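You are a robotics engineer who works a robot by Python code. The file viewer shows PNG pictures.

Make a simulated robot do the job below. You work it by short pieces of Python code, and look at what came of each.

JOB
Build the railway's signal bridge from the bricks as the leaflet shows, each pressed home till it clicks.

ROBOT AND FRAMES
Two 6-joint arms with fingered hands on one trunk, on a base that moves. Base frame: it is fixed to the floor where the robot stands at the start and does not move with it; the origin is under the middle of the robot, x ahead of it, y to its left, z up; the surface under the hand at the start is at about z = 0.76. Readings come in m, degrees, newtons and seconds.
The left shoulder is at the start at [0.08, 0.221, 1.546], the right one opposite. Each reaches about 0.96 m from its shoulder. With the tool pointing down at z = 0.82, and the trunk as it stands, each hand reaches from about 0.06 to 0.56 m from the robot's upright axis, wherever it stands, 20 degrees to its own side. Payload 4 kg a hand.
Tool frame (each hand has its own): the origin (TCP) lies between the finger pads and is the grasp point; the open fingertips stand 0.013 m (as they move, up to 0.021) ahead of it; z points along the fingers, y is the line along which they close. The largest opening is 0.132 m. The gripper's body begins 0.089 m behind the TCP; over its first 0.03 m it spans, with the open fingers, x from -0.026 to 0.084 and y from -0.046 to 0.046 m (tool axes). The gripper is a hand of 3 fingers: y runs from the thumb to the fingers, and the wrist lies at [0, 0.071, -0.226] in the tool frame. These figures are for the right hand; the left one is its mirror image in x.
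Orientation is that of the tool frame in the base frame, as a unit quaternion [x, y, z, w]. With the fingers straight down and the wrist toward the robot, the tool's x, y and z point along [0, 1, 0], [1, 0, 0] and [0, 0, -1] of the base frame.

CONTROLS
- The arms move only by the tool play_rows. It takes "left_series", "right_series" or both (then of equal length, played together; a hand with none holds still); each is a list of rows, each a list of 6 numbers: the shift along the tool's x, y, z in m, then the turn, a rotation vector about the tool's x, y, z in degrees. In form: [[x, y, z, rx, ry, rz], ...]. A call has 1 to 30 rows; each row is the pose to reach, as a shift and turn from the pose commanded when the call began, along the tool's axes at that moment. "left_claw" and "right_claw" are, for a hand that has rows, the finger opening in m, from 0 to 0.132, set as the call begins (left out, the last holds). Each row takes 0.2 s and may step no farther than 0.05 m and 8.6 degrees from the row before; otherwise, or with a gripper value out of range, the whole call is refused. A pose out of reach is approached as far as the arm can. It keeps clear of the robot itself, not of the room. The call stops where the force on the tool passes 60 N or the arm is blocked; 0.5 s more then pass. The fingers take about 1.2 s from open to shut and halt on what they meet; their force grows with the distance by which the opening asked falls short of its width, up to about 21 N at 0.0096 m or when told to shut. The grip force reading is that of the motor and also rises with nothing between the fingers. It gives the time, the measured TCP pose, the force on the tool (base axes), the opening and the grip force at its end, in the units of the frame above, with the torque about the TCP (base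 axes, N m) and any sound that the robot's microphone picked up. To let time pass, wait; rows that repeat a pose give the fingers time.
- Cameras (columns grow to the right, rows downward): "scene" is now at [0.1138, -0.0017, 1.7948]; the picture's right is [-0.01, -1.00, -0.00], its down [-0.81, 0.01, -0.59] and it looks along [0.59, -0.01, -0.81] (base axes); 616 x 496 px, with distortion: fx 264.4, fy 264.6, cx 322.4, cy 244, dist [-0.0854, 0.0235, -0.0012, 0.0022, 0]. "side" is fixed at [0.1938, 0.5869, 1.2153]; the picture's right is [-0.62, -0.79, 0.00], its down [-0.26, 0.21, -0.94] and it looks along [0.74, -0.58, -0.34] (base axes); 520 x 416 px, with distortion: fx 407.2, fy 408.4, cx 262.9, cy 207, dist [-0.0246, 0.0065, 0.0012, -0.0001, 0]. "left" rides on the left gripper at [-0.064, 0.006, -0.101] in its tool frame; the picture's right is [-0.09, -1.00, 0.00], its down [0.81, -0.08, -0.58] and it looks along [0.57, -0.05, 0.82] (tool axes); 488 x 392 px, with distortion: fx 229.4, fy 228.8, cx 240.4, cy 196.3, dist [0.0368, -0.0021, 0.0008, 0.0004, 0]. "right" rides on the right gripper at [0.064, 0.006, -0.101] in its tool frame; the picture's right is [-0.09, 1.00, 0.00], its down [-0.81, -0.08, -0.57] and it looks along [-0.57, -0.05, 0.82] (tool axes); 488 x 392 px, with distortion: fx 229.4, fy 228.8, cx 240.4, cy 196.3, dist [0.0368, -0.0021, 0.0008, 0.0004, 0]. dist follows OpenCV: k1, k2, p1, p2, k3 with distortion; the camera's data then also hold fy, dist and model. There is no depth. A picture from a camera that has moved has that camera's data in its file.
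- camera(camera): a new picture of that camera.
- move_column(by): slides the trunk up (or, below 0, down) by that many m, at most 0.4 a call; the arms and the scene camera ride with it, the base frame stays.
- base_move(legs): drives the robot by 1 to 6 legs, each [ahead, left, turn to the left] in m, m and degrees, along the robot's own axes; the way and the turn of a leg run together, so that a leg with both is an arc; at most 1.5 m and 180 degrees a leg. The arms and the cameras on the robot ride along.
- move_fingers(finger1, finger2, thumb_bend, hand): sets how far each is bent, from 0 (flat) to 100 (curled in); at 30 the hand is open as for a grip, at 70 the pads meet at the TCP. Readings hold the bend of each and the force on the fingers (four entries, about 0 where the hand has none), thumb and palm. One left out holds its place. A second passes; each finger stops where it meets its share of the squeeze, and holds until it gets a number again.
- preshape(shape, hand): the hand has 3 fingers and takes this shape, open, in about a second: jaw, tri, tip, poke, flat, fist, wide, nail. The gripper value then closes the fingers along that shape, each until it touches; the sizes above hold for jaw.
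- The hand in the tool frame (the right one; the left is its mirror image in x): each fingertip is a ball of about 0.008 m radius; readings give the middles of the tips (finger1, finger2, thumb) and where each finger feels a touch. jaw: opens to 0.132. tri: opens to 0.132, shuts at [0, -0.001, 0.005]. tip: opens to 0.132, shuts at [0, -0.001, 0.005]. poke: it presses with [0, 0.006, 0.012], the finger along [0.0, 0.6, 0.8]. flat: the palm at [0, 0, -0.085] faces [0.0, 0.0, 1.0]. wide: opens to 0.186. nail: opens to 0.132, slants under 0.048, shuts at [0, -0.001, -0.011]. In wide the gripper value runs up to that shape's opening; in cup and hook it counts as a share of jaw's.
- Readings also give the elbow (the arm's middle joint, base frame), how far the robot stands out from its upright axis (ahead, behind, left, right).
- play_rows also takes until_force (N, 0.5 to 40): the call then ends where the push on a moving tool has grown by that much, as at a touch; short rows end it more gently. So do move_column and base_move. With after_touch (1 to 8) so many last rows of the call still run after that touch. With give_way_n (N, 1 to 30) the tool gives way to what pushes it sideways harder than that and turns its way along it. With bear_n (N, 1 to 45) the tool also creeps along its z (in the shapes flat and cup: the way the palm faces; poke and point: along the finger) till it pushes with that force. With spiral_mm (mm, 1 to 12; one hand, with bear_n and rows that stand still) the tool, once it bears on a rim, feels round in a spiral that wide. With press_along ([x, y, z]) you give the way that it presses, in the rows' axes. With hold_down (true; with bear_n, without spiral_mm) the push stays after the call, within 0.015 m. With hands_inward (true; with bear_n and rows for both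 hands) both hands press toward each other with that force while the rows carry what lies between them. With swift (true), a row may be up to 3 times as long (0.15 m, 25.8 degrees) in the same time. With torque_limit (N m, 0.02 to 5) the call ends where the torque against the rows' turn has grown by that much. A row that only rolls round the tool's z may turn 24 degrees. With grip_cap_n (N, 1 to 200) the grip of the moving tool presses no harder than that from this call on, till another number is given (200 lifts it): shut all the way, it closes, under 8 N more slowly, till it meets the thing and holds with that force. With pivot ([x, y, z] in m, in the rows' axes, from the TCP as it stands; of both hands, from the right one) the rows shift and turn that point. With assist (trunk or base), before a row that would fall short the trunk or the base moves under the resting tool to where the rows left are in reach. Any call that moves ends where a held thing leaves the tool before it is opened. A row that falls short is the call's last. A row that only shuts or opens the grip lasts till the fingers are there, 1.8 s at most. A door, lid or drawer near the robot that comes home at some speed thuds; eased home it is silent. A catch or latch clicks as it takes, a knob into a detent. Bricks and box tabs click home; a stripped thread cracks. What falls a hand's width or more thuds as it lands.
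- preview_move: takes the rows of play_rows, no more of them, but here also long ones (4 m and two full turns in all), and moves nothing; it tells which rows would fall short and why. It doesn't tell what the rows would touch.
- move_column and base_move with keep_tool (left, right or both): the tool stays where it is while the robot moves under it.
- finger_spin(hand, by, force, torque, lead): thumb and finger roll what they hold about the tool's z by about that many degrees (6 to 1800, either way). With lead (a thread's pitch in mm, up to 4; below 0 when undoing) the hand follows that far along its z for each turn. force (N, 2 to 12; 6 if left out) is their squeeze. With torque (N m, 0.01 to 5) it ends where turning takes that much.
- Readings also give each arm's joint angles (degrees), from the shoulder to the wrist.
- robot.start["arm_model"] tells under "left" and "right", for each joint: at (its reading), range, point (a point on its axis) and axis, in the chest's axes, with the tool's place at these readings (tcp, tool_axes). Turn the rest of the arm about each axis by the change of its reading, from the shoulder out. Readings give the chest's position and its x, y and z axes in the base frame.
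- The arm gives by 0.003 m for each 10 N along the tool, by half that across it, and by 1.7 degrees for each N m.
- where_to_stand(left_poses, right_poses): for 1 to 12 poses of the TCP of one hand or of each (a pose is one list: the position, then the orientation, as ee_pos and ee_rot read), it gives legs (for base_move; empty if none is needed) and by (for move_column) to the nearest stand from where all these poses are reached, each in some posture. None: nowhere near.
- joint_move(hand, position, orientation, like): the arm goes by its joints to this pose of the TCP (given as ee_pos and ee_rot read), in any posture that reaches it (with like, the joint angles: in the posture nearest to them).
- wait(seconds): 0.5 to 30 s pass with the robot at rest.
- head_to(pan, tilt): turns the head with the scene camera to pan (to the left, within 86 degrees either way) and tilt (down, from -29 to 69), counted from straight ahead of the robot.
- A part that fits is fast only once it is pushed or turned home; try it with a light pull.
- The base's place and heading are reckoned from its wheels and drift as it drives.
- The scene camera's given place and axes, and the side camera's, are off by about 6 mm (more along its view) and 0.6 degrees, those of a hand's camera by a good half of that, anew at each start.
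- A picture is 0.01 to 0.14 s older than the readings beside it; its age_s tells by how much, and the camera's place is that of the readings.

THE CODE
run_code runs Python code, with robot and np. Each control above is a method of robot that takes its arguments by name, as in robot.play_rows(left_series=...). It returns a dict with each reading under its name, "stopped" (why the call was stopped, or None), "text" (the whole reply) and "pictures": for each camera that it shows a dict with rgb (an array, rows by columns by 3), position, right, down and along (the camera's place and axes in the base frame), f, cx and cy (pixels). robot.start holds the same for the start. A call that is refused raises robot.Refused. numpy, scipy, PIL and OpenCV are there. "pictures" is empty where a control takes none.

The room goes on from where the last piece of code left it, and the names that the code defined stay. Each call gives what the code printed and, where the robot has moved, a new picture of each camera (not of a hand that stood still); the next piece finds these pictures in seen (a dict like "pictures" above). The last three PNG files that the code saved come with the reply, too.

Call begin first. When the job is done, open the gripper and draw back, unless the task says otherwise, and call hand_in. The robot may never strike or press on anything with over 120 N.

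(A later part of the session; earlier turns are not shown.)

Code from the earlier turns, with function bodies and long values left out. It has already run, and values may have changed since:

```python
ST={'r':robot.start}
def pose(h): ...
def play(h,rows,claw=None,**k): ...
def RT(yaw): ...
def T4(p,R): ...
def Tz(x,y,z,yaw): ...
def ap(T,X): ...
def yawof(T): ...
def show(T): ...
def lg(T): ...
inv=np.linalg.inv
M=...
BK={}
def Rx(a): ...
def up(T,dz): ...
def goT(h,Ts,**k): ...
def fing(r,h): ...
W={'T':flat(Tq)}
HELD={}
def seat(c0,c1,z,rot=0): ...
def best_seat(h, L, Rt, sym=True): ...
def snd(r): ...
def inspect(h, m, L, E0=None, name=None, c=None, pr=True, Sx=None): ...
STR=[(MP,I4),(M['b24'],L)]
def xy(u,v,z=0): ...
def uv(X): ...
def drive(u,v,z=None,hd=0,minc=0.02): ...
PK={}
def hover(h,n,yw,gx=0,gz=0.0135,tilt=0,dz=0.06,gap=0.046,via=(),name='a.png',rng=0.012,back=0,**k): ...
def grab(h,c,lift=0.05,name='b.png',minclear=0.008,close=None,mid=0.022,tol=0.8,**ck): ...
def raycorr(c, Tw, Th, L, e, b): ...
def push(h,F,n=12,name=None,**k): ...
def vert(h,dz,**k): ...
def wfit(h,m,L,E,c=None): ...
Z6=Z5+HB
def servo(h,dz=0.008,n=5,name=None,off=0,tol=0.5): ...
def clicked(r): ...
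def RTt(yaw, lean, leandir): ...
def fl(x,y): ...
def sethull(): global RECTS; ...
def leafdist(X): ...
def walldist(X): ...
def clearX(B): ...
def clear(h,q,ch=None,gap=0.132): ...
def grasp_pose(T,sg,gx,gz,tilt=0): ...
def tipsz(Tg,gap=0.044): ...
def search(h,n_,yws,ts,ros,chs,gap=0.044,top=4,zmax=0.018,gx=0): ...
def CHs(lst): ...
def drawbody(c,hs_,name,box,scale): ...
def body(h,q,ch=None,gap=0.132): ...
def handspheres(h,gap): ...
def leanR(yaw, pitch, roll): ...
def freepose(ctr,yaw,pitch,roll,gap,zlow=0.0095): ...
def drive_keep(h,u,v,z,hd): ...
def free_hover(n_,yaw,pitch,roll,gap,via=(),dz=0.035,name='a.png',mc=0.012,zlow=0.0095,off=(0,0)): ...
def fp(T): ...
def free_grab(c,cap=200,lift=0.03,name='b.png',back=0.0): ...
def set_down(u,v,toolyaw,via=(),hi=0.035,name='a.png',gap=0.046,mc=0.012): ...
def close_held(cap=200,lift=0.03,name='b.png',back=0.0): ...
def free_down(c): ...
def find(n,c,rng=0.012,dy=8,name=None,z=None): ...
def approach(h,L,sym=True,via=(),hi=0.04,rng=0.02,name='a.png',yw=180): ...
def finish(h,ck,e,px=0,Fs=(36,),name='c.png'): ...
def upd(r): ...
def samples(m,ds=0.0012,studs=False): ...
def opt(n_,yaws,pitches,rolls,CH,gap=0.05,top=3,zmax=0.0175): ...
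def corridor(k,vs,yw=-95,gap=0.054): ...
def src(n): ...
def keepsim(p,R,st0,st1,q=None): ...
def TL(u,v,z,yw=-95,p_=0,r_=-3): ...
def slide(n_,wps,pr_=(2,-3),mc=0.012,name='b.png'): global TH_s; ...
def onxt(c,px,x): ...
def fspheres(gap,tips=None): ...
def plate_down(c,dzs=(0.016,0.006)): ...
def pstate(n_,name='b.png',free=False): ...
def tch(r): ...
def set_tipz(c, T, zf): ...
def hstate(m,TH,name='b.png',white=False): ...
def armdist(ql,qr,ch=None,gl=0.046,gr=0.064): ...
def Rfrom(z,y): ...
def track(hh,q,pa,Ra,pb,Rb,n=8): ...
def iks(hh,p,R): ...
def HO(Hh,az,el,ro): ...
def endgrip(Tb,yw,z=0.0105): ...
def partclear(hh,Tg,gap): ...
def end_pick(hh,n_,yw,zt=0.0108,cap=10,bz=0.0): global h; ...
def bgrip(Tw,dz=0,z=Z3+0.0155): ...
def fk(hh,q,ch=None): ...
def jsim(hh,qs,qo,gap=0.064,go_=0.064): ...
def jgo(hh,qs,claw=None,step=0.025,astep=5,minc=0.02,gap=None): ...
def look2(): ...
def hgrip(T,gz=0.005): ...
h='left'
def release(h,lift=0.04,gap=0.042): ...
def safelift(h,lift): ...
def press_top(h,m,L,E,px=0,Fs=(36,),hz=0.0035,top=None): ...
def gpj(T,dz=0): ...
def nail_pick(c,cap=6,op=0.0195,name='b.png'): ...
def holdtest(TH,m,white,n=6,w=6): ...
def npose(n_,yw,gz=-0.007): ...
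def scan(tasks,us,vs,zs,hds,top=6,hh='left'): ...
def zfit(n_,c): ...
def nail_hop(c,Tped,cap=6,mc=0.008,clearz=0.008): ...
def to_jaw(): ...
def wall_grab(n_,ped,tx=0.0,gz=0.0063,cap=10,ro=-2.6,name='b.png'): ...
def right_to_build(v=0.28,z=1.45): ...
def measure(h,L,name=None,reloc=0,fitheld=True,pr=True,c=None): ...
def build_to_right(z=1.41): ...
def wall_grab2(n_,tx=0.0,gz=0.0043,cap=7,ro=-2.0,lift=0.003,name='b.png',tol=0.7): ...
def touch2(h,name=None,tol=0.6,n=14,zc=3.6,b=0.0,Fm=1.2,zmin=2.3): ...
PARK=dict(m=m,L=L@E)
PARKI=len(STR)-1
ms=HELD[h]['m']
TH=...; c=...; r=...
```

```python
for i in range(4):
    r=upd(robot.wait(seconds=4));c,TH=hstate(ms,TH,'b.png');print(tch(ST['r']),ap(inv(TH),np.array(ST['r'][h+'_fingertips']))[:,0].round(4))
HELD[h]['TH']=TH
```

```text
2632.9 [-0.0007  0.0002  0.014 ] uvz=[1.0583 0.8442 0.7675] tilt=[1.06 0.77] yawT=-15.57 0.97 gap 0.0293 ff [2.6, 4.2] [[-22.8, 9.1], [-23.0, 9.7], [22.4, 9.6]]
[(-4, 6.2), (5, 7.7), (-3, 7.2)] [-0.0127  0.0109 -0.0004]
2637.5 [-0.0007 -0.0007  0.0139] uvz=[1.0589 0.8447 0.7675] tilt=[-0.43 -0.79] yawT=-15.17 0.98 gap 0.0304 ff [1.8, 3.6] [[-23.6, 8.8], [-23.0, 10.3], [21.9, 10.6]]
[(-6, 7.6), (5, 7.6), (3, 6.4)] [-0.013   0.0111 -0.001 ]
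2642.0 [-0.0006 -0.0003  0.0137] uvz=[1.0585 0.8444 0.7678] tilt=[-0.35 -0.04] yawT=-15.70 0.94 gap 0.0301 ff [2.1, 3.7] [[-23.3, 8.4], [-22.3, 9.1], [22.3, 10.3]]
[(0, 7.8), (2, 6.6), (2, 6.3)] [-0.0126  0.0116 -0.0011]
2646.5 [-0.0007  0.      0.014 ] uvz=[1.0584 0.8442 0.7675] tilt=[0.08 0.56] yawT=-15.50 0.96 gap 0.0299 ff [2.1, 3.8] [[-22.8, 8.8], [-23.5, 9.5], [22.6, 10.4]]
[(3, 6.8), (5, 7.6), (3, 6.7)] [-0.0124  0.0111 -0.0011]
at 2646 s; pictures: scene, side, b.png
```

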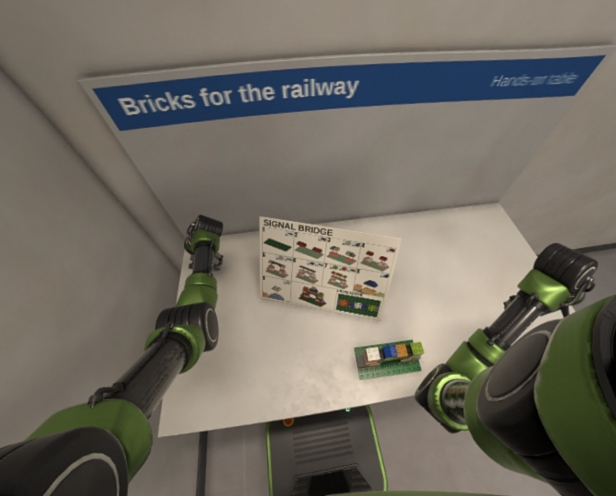

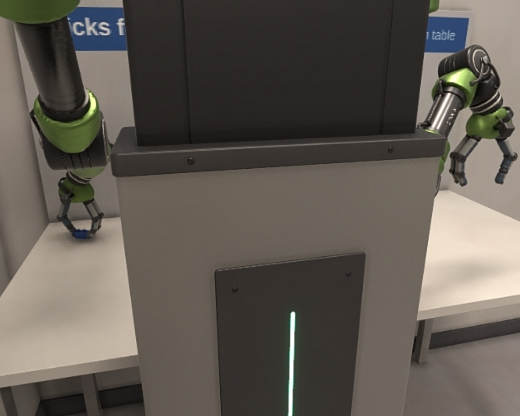

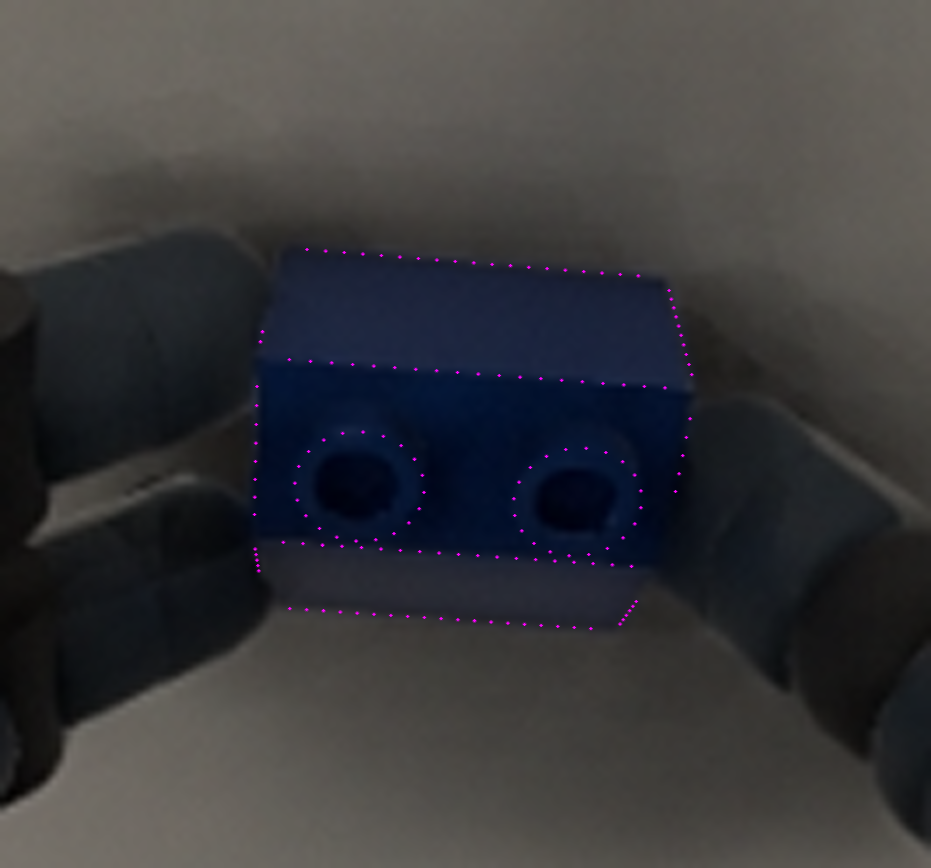

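```python
r=play(h,[[0]*6]*3,0.0,grip_cap_n=7)
r=vert(h,0.05);goT(h,[T4(xy(0.95,0.84,0.86),RT(-108)),T4(xy(0.85,0.80,0.875),RT(-120))])
drive(0.17,0.32,1.49,0);print(uv(pose(h)[0]))
L=approach(h,seat(6,7,Z6,0),sym=False,via=[T4(xy(0.64,0.42,0.97),RT(-165))],name='a.png',hi=0.045,rng=0.025)
c,Tw,Th,e=measure(h,L,'a.png',fitheld=2);print(ST['r'][h+'_joint angles'],tch(ST['r']))
```

```text
stand (array([0.167 , 0.3237]), -28.4) 1.4901
[0.6305 0.5983 0.984 ]
err [-0.53 -1.48 45.17  0.32 -0.08  0.34] inl 0.83 575 0.86 zpl 0.7598 F [0.2, -0.06, -0.15]
map shift [ 1.   2.3  0.   0.   0.  -0.1]
err [-0.39 -1.16 45.05  0.45 -0.67  0.27] inl 0.85 571 0.86 zpl 0.7598 F [-0.11, 0.13, -0.72]
[-40.4, 5.7, 0.0, 96.3, -24.7, -69.6, -140.2] [(1, 6.6), (5, 5.9), (2, 5.7)]
at 2659 s; pictures: scene, right, left, side, a.png
```

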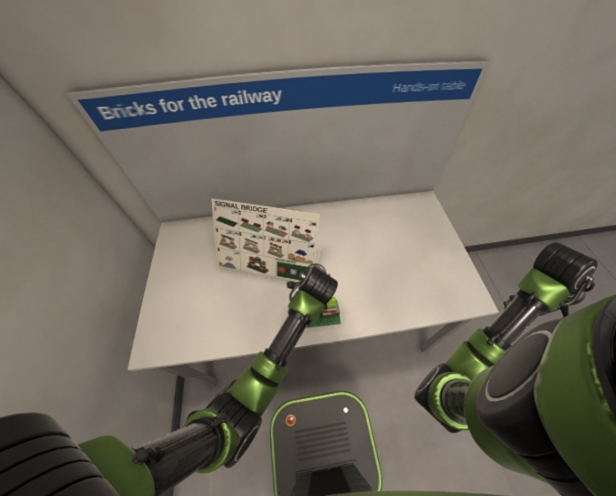

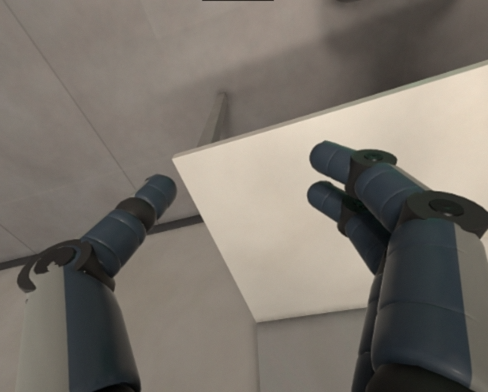

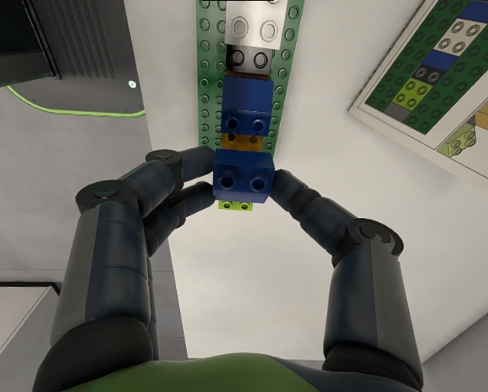

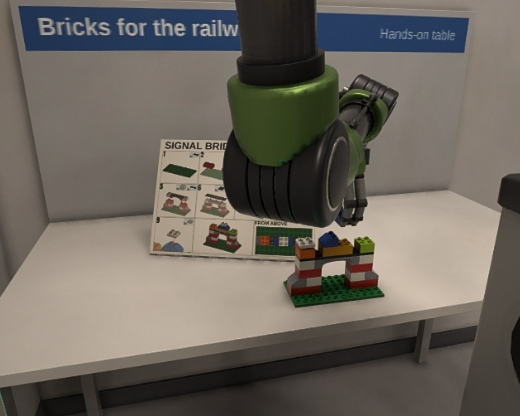

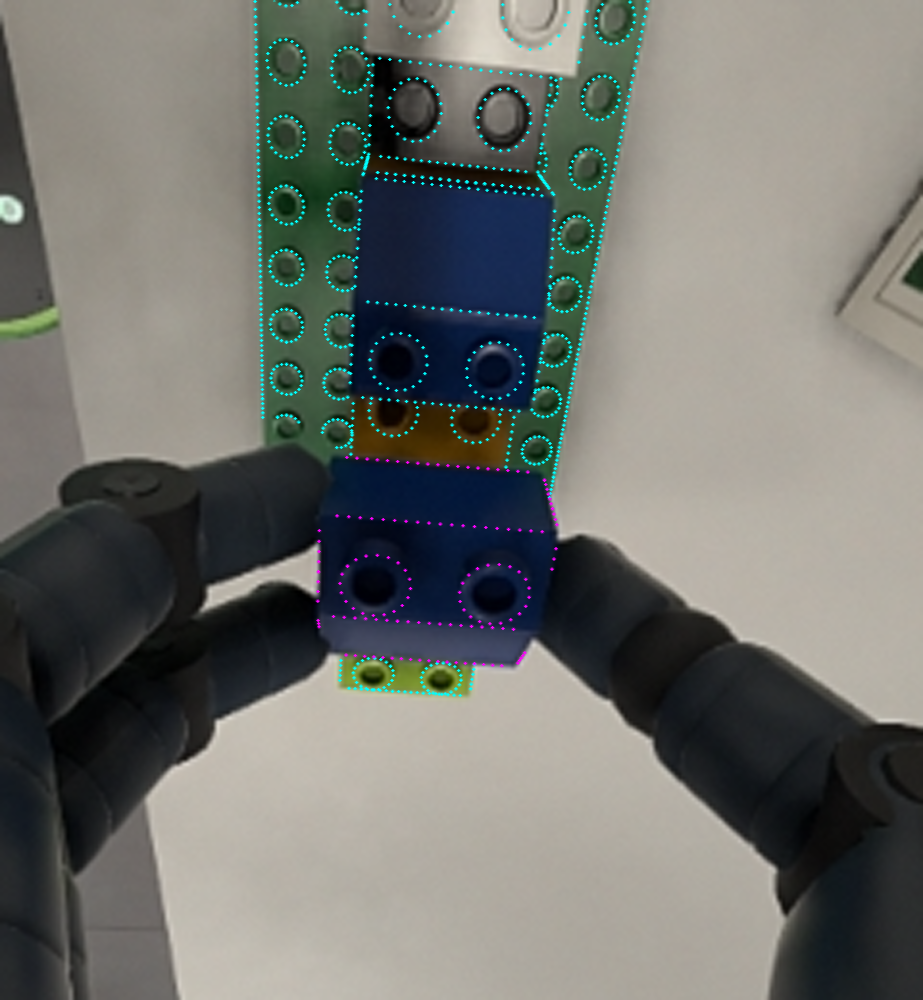

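```python
r=play(h,[[0]*6]*4,0.0,grip_cap_n=4.5)
e=servo(h,0.026,n=3,off=2.2,tol=0.7)
c,Tw,Th,e=measure(h,L,fitheld=2)
e=servo(h,0.015,n=2,off=2.2,tol=0.8);print(fing(ST['r'],h))
e=servo(h,0.008,n=2,off=1.5,tol=0.7)
c,Tw,Th,e=measure(h,L,'a.png',fitheld=2);print(fing(ST['r'],h),show(Tw))
```

```text
err [-0.53 -1.45 45.07  0.5  -0.72  0.31] inl 0.84 571 0.9 zpl 0.7597 F [0.02, -0.29, -0.39]
err [ 0.92  0.52 25.27 -0.09 -0.06  0.18] inl 0.84 572 0.82 zpl 0.7611 F [0.08, 0.0, 0.26]
err [ 1.72 -0.2  26.14 -0.12 -0.1  -0.34] inl 0.82 556 0.84 zpl 0.7596 F [-0.33, -0.11, 0.01]
err [ 2.17 -0.24 25.9  -0.11 -0.22 -0.28] inl 0.8 594 0.84 zpl 0.7601 F [0.3, -0.2, -0.14]
err [ 1.66 -0.23 26.33 -0.12 -0.21 -0.31] inl 0.83 563 0.83 zpl 0.7596 F [-0.19, -0.2, -0.14]
err [ 2.28 -0.05 15.25  0.25 -0.26  0.28] inl 0.8 572 0.76 zpl 0.7589 F [-0.38, 0.27, 0.0]
gap=0.0291 gf=4.6 ff=[2.3, 2.3, 0.0, 0.1, 4.6, 0.0] tips=[[-0.0126, 0.0229, 0.0061], [0.0123, 0.0216, 0.0048], [0.0004, -0.0213, 0.0037]] F=[-0.7, -0.8, -0.1]
err [ 2.77 -0.08 14.79  0.25 -0.3   0.31] inl 0.76 582 0.75 zpl 0.7595 F [0.07, -0.16, -0.36]
err [ 1.82 -0.3   8.25 -0.01  0.23 -0.36] inl 0.77 614 0.89 zpl 0.7607 F [0.15, -0.18, -0.41]
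err [ 1.56 -0.39  8.2   0.13  0.82 -0.74] inl 0.77 612 0.94 zpl 0.7603 F [0.21, -0.07, 0.09]
gap=0.0285 gf=4.6 ff=[2.7, 1.9, 0.0, 0.1, 4.4, 0.0] tips=[[-0.0126, 0.0229, 0.0061], [0.0119, 0.0231, 0.0062], [0.0004, -0.0213, 0.0037]] F=[0.9, 0.5, -0.9] uvz=[0.636  0.2863 0.7603] tilt=[ 0.06 -0.01] yawT=-92.61
at 2668 s; pictures: scene, left, side, a.png
```

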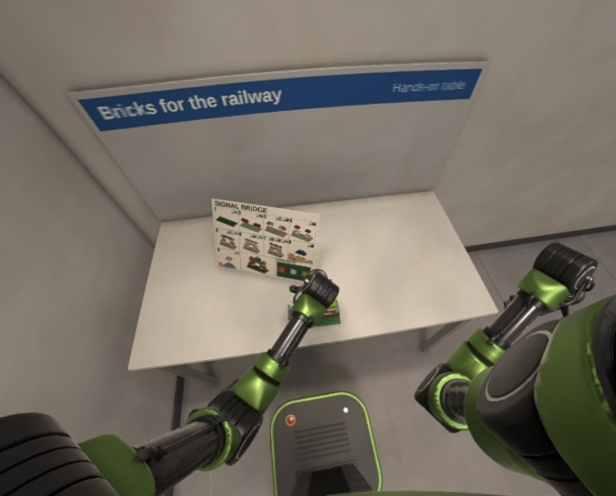

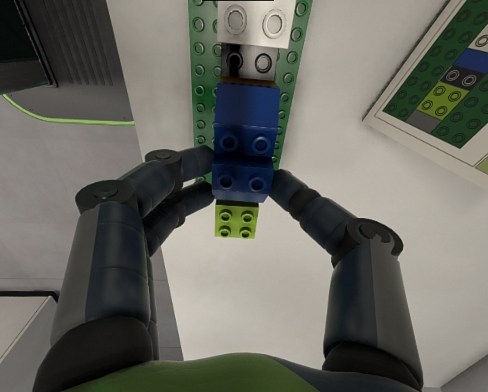

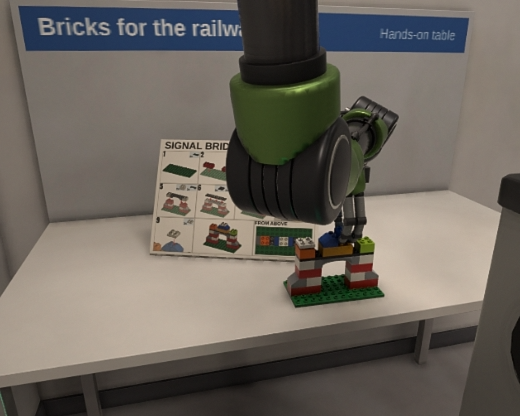

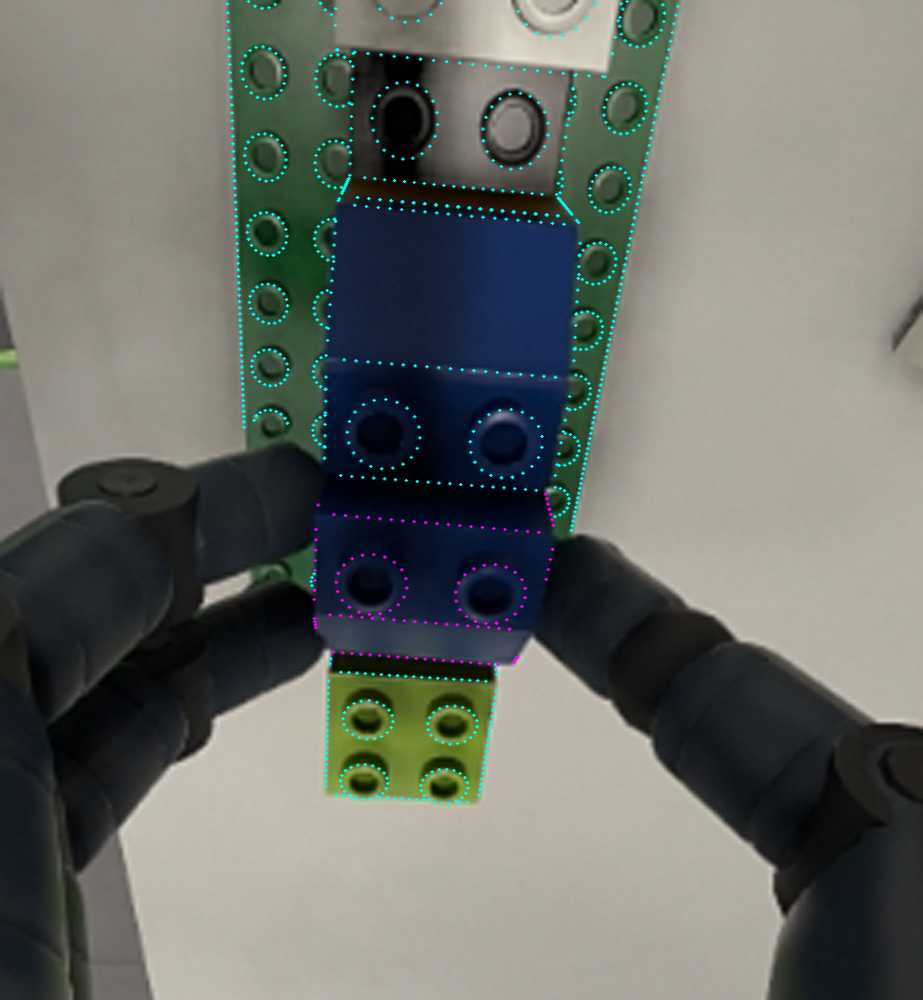

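```python
e=servo(h,0.0062,n=2,off=0.5,tol=0.5)
e,Fz=touch2(h,b=-0.3,Fm=1.6,tol=0.55,zmin=1.8)
c,Tw,Th,e=measure(h,L,'a.png',fitheld=2);print(raycorr(c,Tw,Th,L,e,np.clip(e[2]-3.3,-1.5,1.5)),fing(ST['r'],h),show(Tw))
```

```text
err [ 1.9  -0.31  7.79  0.14  0.82 -0.77] inl 0.76 606 0.96 zpl 0.7607 F [-0.26, -0.27, 0.18]
err [ 0.23  0.03  6.62 -0.06  0.25 -0.22] inl 0.82 570 0.95 zpl 0.7594 F [-0.01, -0.22, 0.02]
(0.85 0.08 6.0|-0.2) (0.52 0.22 4.7|0.0) (0.31 0.29 4.0|0.3) (0.37 -0.24 3.4|0.3) (0.47 -0.22 3.2|1.0) (0.54 -0.21 3.0|1.4) (0.95 -0.17 2.0|5.0)
touch [ 0.95 -0.17  2.05  0.14 -0.81  0.06] F 5.0
err [ 0.77 -0.32  2.75 -0.28 -1.41 -0.15] inl 0.81 582 0.97 zpl 0.7596 F [-0.99, -0.37, 5.03]
[ 0.4555 -0.3451] gap=0.029 gf=4.6 ff=[2.8, 2.9, 0.1, 0.0, 4.9, 0.0] tips=[[-0.0126, 0.0229, 0.0061], [0.0118, 0.0233, 0.0049], [0.0004, -0.0213, 0.0037]] F=[-0.6, 0.1, 5.3] uvz=[0.6369 0.2874 0.7596] tilt=[ 0.06 -0.01] yawT=-92.46
at 2681 s; pictures: scene, left, side, a.png
```

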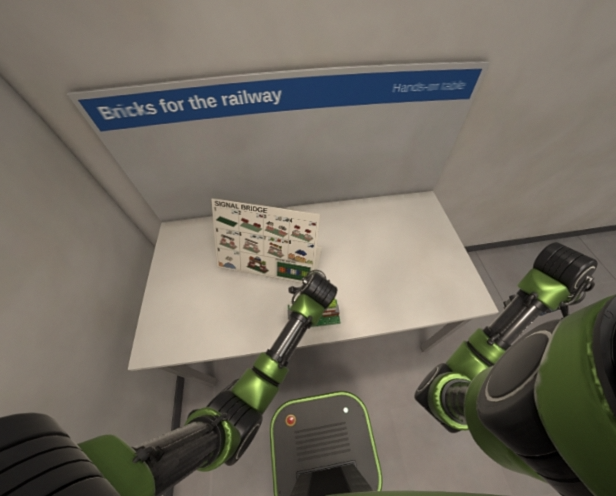

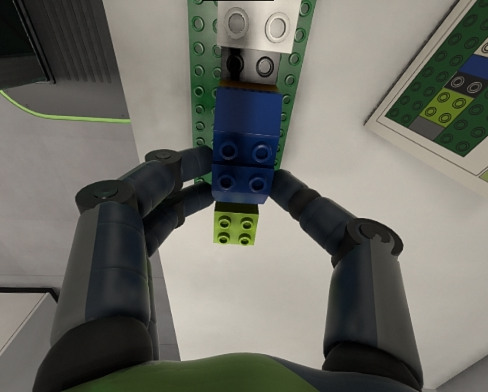

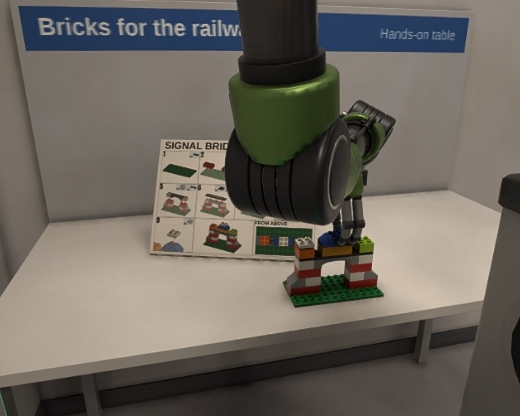

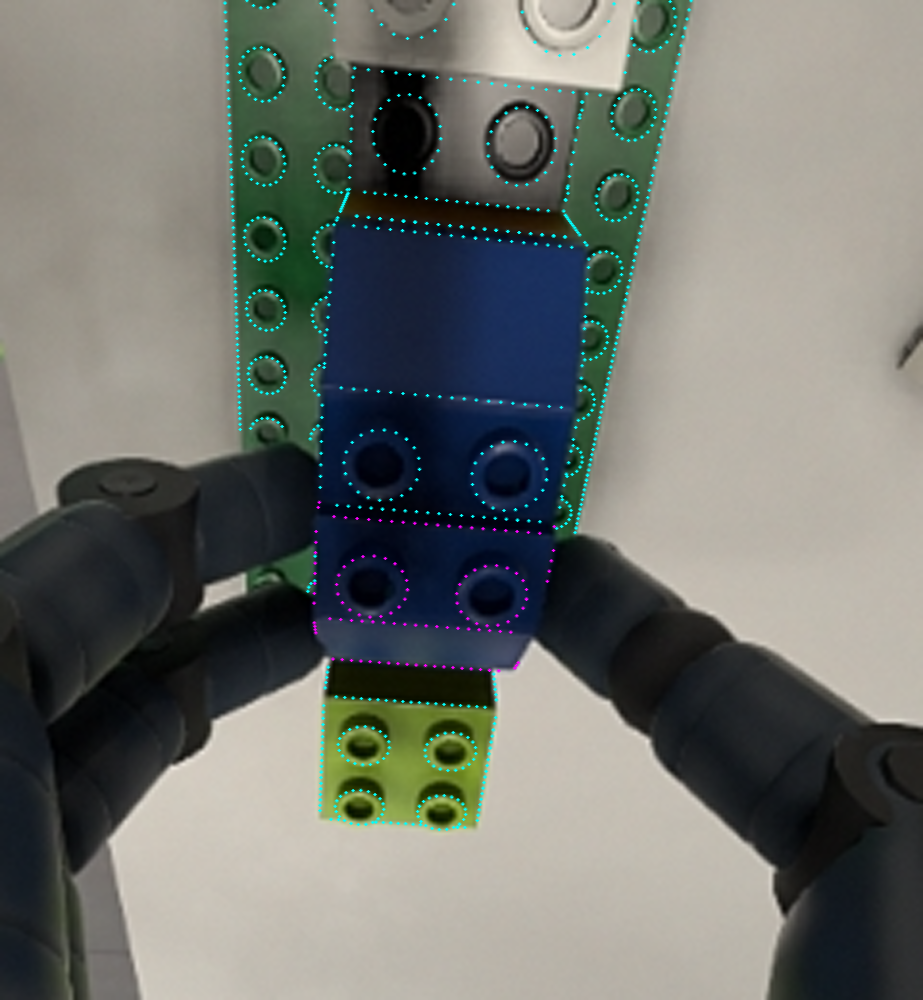

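```python
r=play(h,[[0]*6]*5,0.0,grip_cap_n=200);print(fing(r,h),snd(r))
c,Tw,Th,e=measure(h,L,fitheld=2)
if np.abs(e[:2]).max()>1.3:raise RuntimeError('moved')
r,e=push(h,19,name='a.png');ck=clicked(r);print(ck)
```

```text
gap=0.0292 gf=20.8 ff=[9.9, 10.0, 0.0, 0.0, 20.4, 0.1] tips=[[-0.0119, 0.0226, 0.0054], [0.0119, 0.0213, 0.0044], [0.0, -0.0209, 0.0025]] F=[0.0, -1.3, 2.7] []
err [ 0.69 -0.38  2.84  1.15 -1.4  -0.32] inl 0.85 574 0.95 zpl 0.7598 F [0.31, -1.08, 3.19]
   >> 2685.5 heard: click
push 19 ['heard: click'] [0.12, 2.05, 15.5] 0.0295
err [ 0.35 -0.27  0.14  0.07 -1.77 -0.38] inl 0.84 580 0.85 zpl 0.7602 F [0.53, 3.01, 19.08]
True
at 2686 s; pictures: scene, left, side, a.png
```

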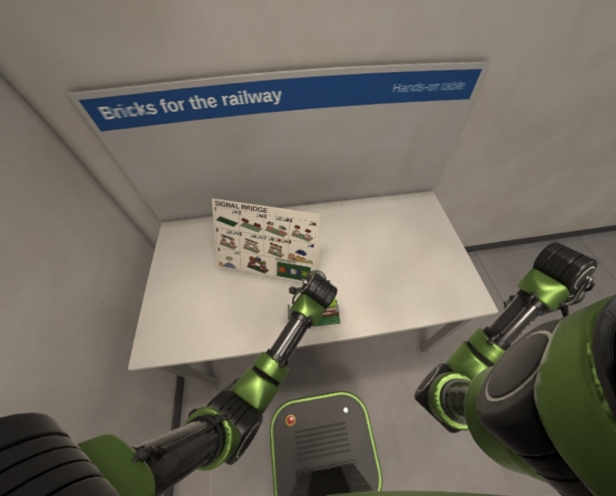

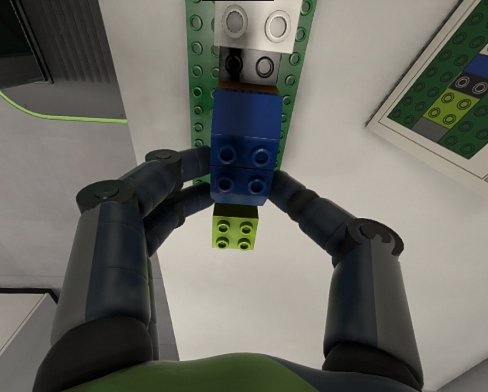

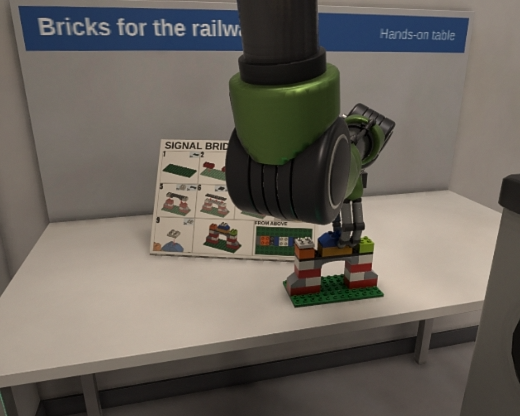

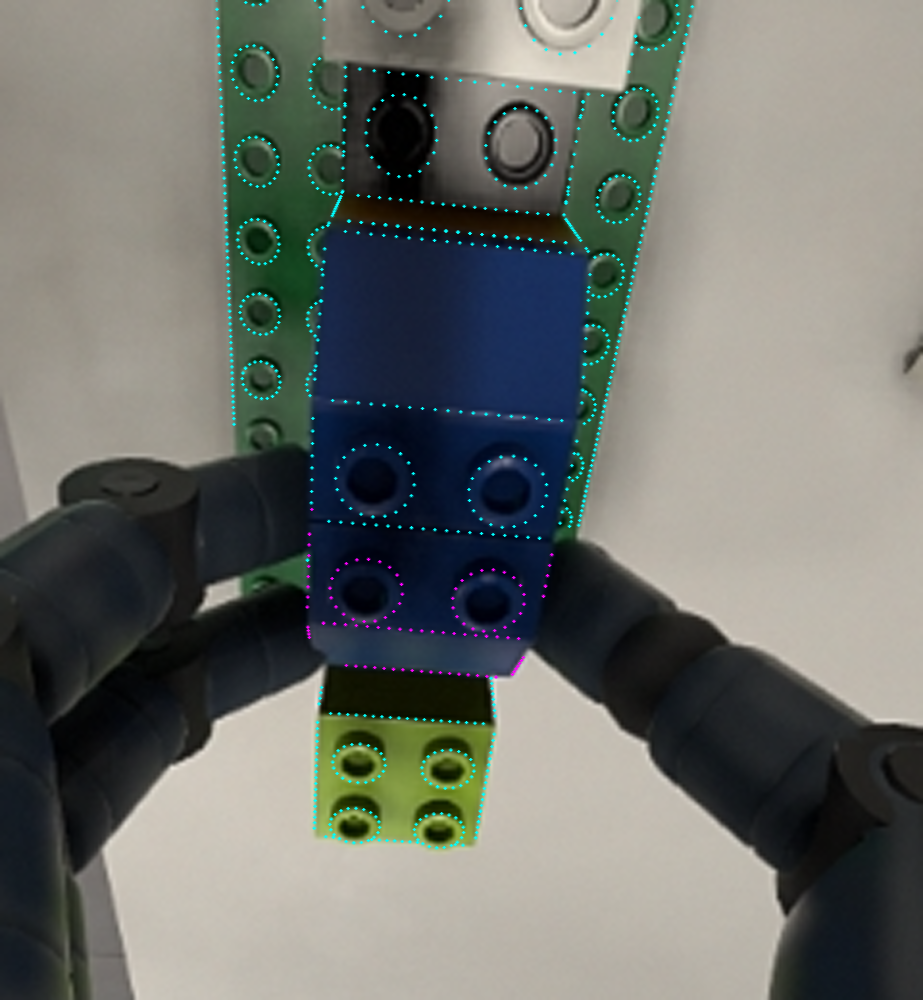

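```python
finish(h,ck,e)
m=M['p22'];Tpk=W['T']@PARK['L']
T=max([Tpk@Tz(0,0,0,a) for a in(0,90,180,270)],key=lambda t:t[:3,1]@pose(h)[1][:,1]);T=Tz(*T[:3,3],yawof(T))
G=up(grasp_pose(T,1,0,0.0043),0.045)@T4([0,0,0],Rx(-2))
goT(h,[up(T4(*pose(h)),0.01),G],claw=0.044,minb=0.008)
STRnp=[s for i,s in enumerate(STR) if i!=PARKI]
c,Tw,E=inspect(h,m,PARK['L'],None,'a.png',Sx=STRnp);print(ST['r'][h+'_joint angles'],lg(inv(seat(1,2,Z6))@PARK['L']@E).round(2))
```

```text
released at 2.26 [] [0.2, 0.25, 0.16] 0.0417 [0.1, 0.1, 0.0, 0.0, 0.1, 0.0]
seat err [-0.13 -0.13  0.99  0.26 -1.82  0.27] inl 0.81 0.78 117
placed blue1 19 plate from start 7.2 mm
seat err [-0.28 -0.01 -0.67 -0.04  0.06 -0.19] inl 0.84 0.98 123
[-30.1, 0.8, 0.0, 101.8, -17.7, -68.5, -151.0] [  0.37  -0.32   2.29  -0.99  -0.61 179.77]
at 2697 s; pictures: scene, left, side, c.png, a.png
```

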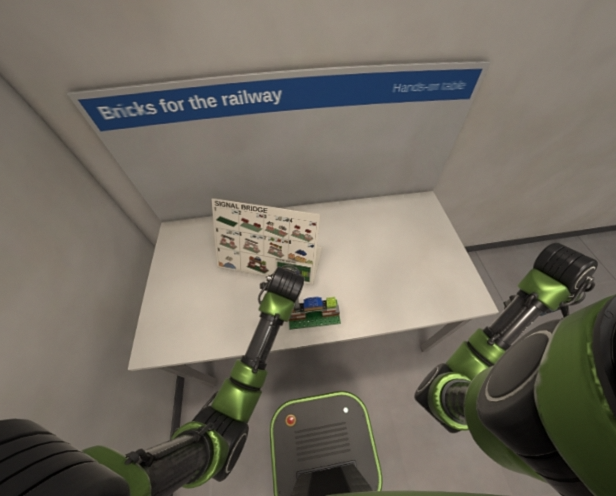

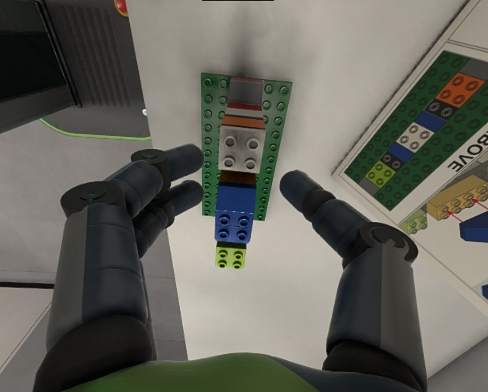

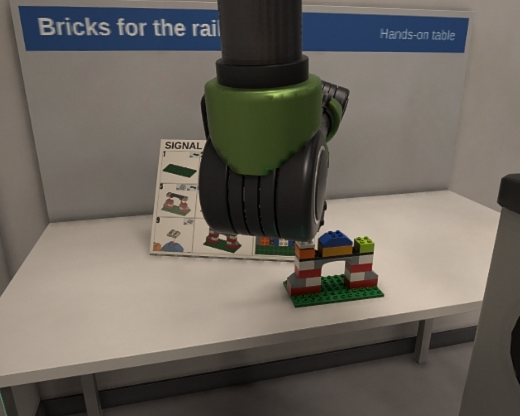

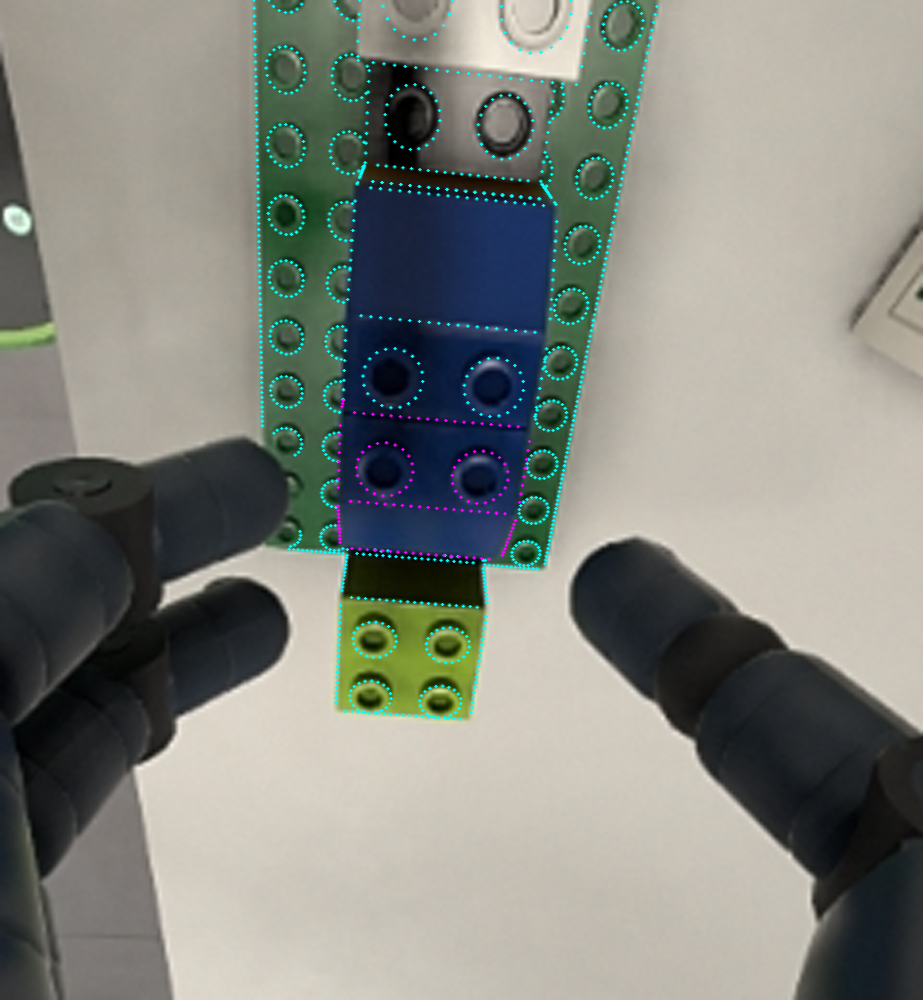

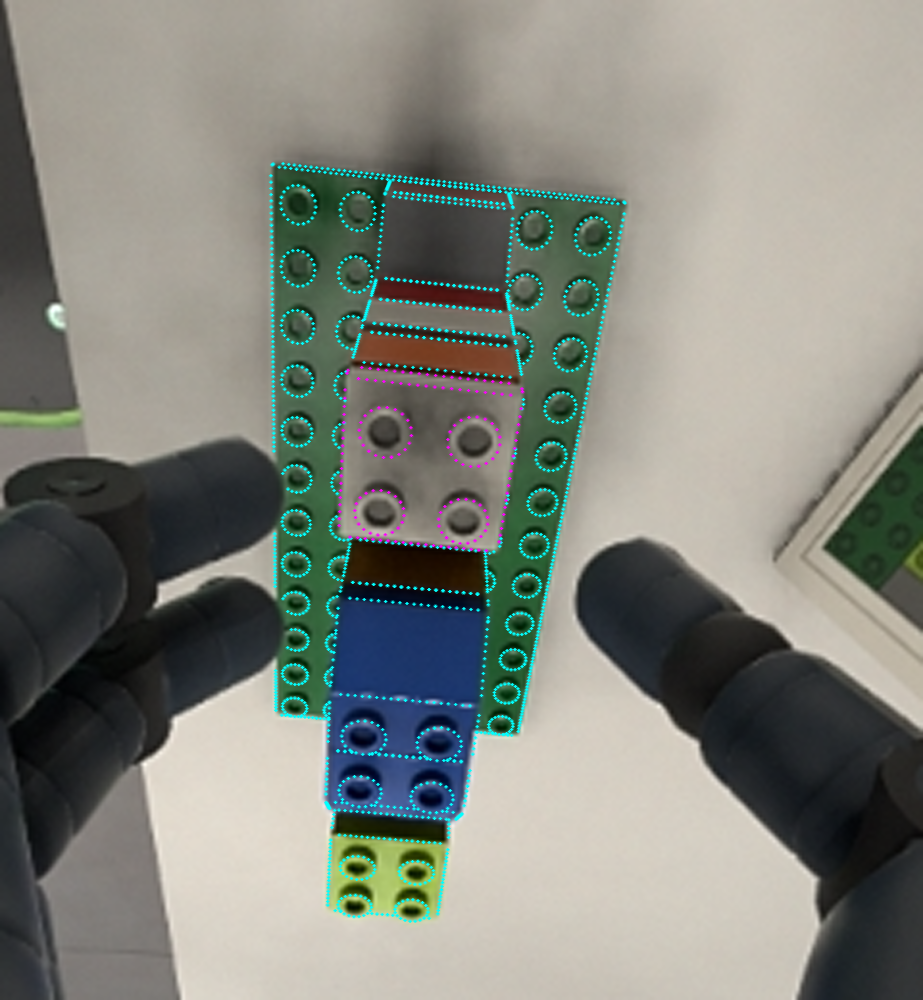

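```python
BK['wp']=dict(k='p22',T=Tw@PARK['L']@E);del STR[PARKI]
c,TH=wall_grab2('wp',gz=0.0043,cap=7,lift=0.003)
for i in range(2):
    r=upd(robot.wait(seconds=1.5));c,TH=hstate(m,TH,None,True);print(tch(ST['r']),ST['r'][h+'_mean force'])
HELD[h]=dict(n='wp',m=m,TH=TH,k='p22');BK.pop('wp')
Lp=best_seat(h,seat(1,2,Z6),RT(180),True)
c,Tw,Th,e=measure(h,Lp,'a.png',fitheld=2);print(show(Tw))
```

```text
0.025 uvz=[0.6377 0.3503 0.8718] tilt=[0. 0.] yawT=87.26 0.99 [-0.4 -0.4 -0.4 -0.1 -0.2  0.3]
0.008 uvz=[0.6378 0.3509 0.8722] tilt=[0. 0.] yawT=87.13 0.99 [ 0.4  0.7  0.5  0.5 -0.  -0.1]
0.0 uvz=[0.638  0.3499 0.8726] tilt=[0. 0.] yawT=87.26 0.99 [-0.2 -0.3 -0.9 -0.   0.  -0.3]
0.0 uvz=[0.6382 0.3497 0.8717] tilt=[0. 0.] yawT=87.12 0.99 [ 0.1 -0.2  0.6 -0.   0.   0.4]
gap=0.0279 gf=7.4 ff=[3.4, 3.5, 0.1, 0.0, 6.8, 0.1] tips=[[-0.0117, 0.0218, 0.005], [0.0114, 0.0211, 0.005], [-0.0002, -0.0217, 0.0033]] F=[0.2, 0.0, -0.6] [(-3, 5.8), (0, 4.5), (13, 5.6)]
2706.7 [ 0.0001 -0.0002  0.0092] uvz=[0.6376 0.3498 0.8722] tilt=[-0.77  0.32] yawT=87.48 1.0 gap 0.0279 ff [3.3, 6.9] [[21.8, 5.3], [21.1, 5.2], [-21.7, 4.9]]
2708.2 [ 0.0001 -0.0002  0.0092] uvz=[0.6379 0.3499 0.8759] tilt=[-0.83  0.4 ] yawT=87.57 1.0 gap 0.0279 ff [3.3, 6.9] [[21.8, 5.4], [21.1, 5.2], [-21.7, 4.8]]
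[(-4, 6.0), (0, 5.2), (8, 5.6)] [-0.07, -0.18, -0.32]
2710.2 [ 0.0001 -0.0002  0.0093] uvz=[0.6379 0.3499 0.8758] tilt=[-0.87  0.47] yawT=87.59 1.0 gap 0.0279 ff [3.3, 6.8] [[21.8, 5.5], [21.1, 5.3], [-21.7, 4.8]]
[(1, 6.9), (0, 4.8), (1, 6.0)] [0.09, 0.14, -0.16]
2712.2 [ 0.0001 -0.0002  0.0092] uvz=[0.6379 0.3499 0.8759] tilt=[-0.92  0.37] yawT=87.57 1.0 gap 0.0279 ff [3.4, 6.8] [[21.8, 5.5], [21.1, 5.2], [-21.7, 4.8]]
[(-2, 5.9), (10, 5.5), (5, 5.5)] [-0.16, 0.29, 0.0]
err [-0.51  0.26  6.25 -0.77  0.33 -0.2 ] inl 0.88 1067 1.0 zpl 0.7607 F [-0.16, -0.21, 0.27]
uvz=[0.6358 0.2864 0.7607] tilt=[0.04 0.02] yawT=-92.23
at 2713 s; pictures: scene, left, side, b.png, a.png
```

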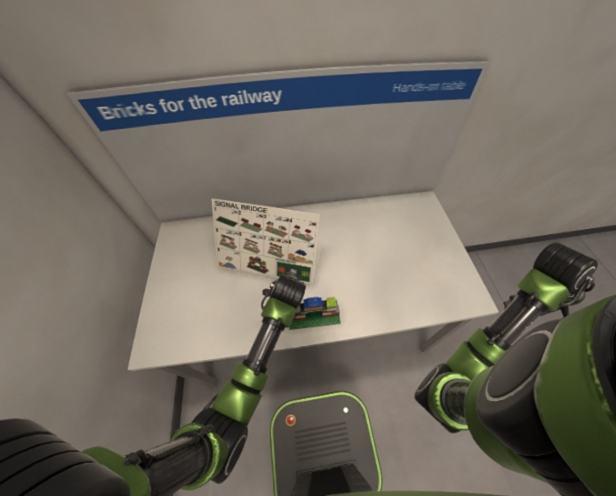

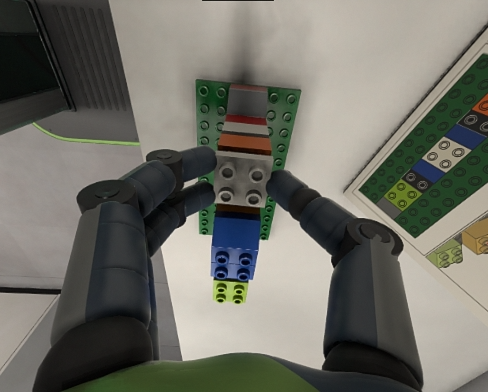

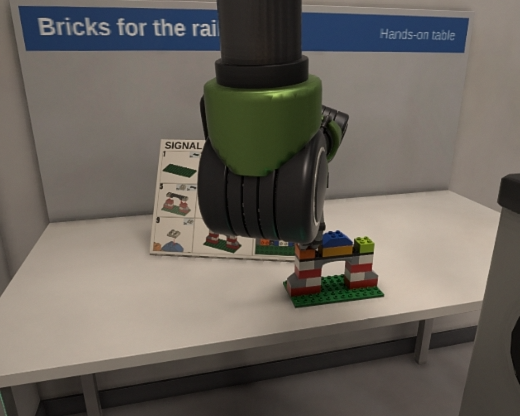

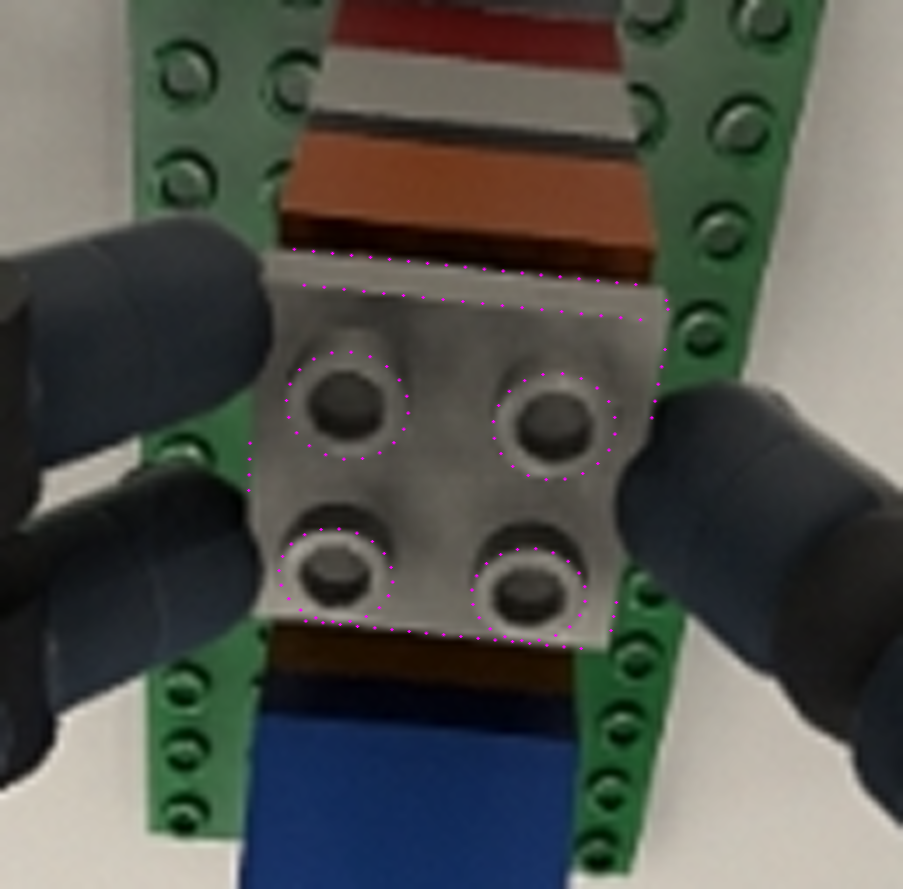

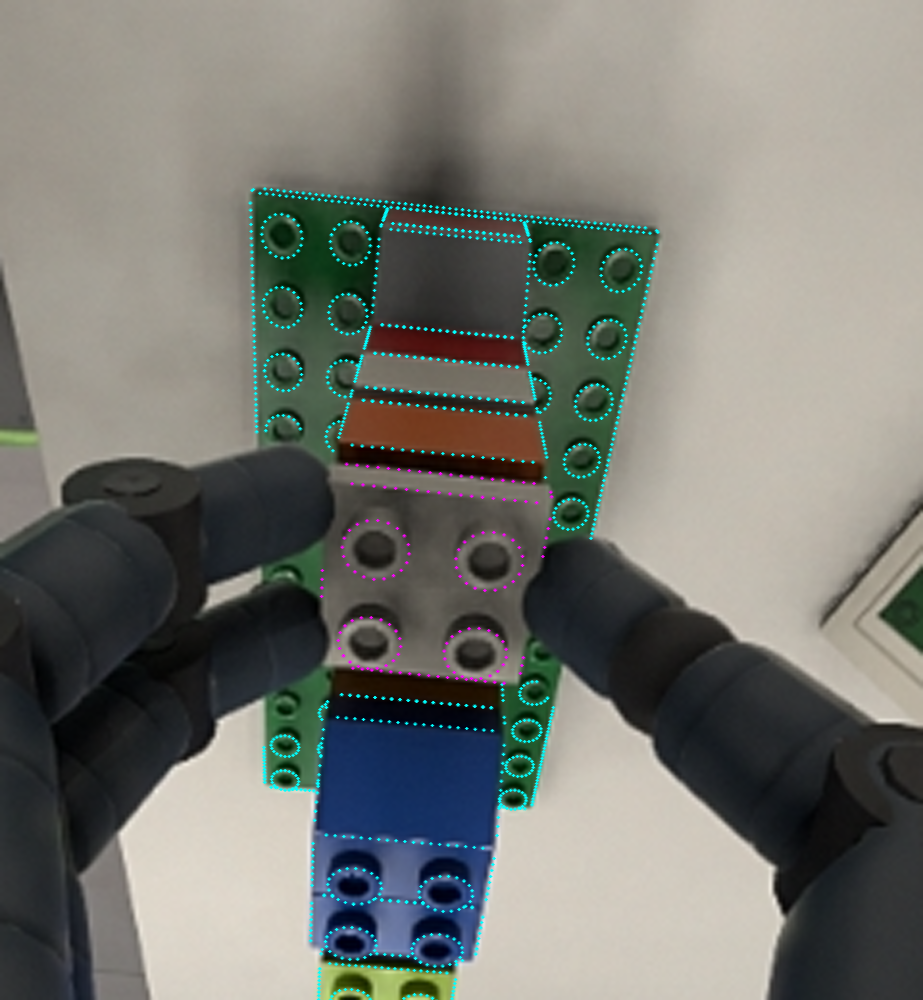

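```python
HELD[h]['L']=Lp
e,Fz=touch2(h,b=0.0,Fm=0.9,tol=0.8,zmin=2.9,n=8)
r=play(h,[[0]*6]*4,0.042,grip_cap_n=200);r=upd(robot.wait(seconds=0.5));print(fing(r,h))
if max(r[h+'_finger forces'])>0.7:raise RuntimeError('finger touches')
BK['wp']=dict(k='p22',T=W['T']@Lp@Tz(0,0,0.0028,0));HELD.pop(h)
c,T=pstate('wp',name='b.png')
```

```text
(-0.16 0.13 5.7|-0.0) (0.06 0.18 5.0|0.0) (-0.20 0.00 3.8|-0.0) (-0.94 0.03 3.3|0.0) (-0.34 0.11 2.8|0.5)
touch [-0.34  0.11  2.77 -0.73  0.33 -0.19] F 0.5
gap=0.0416 gf=0.0 ff=[0.0, 0.0, 0.1, 0.1, 0.1, 0.0] tips=[[-0.012, 0.0282, 0.0052], [0.0127, 0.0285, 0.0056], [-0.0004, -0.0299, 0.0039]] F=[0.5, -0.6, 0.4]
uvz=[0.6376 0.3493 0.8718] tilt=[-0.  0.] yawT=87.36 0.99 175 F [-0.16, 0.44, 0.3] gap 0.0416 ff [0.1, 0.0, 0.0, 0.0, 0.0, 0.0] tcp z 120.5
[[12.0, 28.4, 5.0], [-12.7, 28.6, 4.6], [0.6, -29.8, 4.2]]
at 2724 s; pictures: scene, left, side, b.png
```

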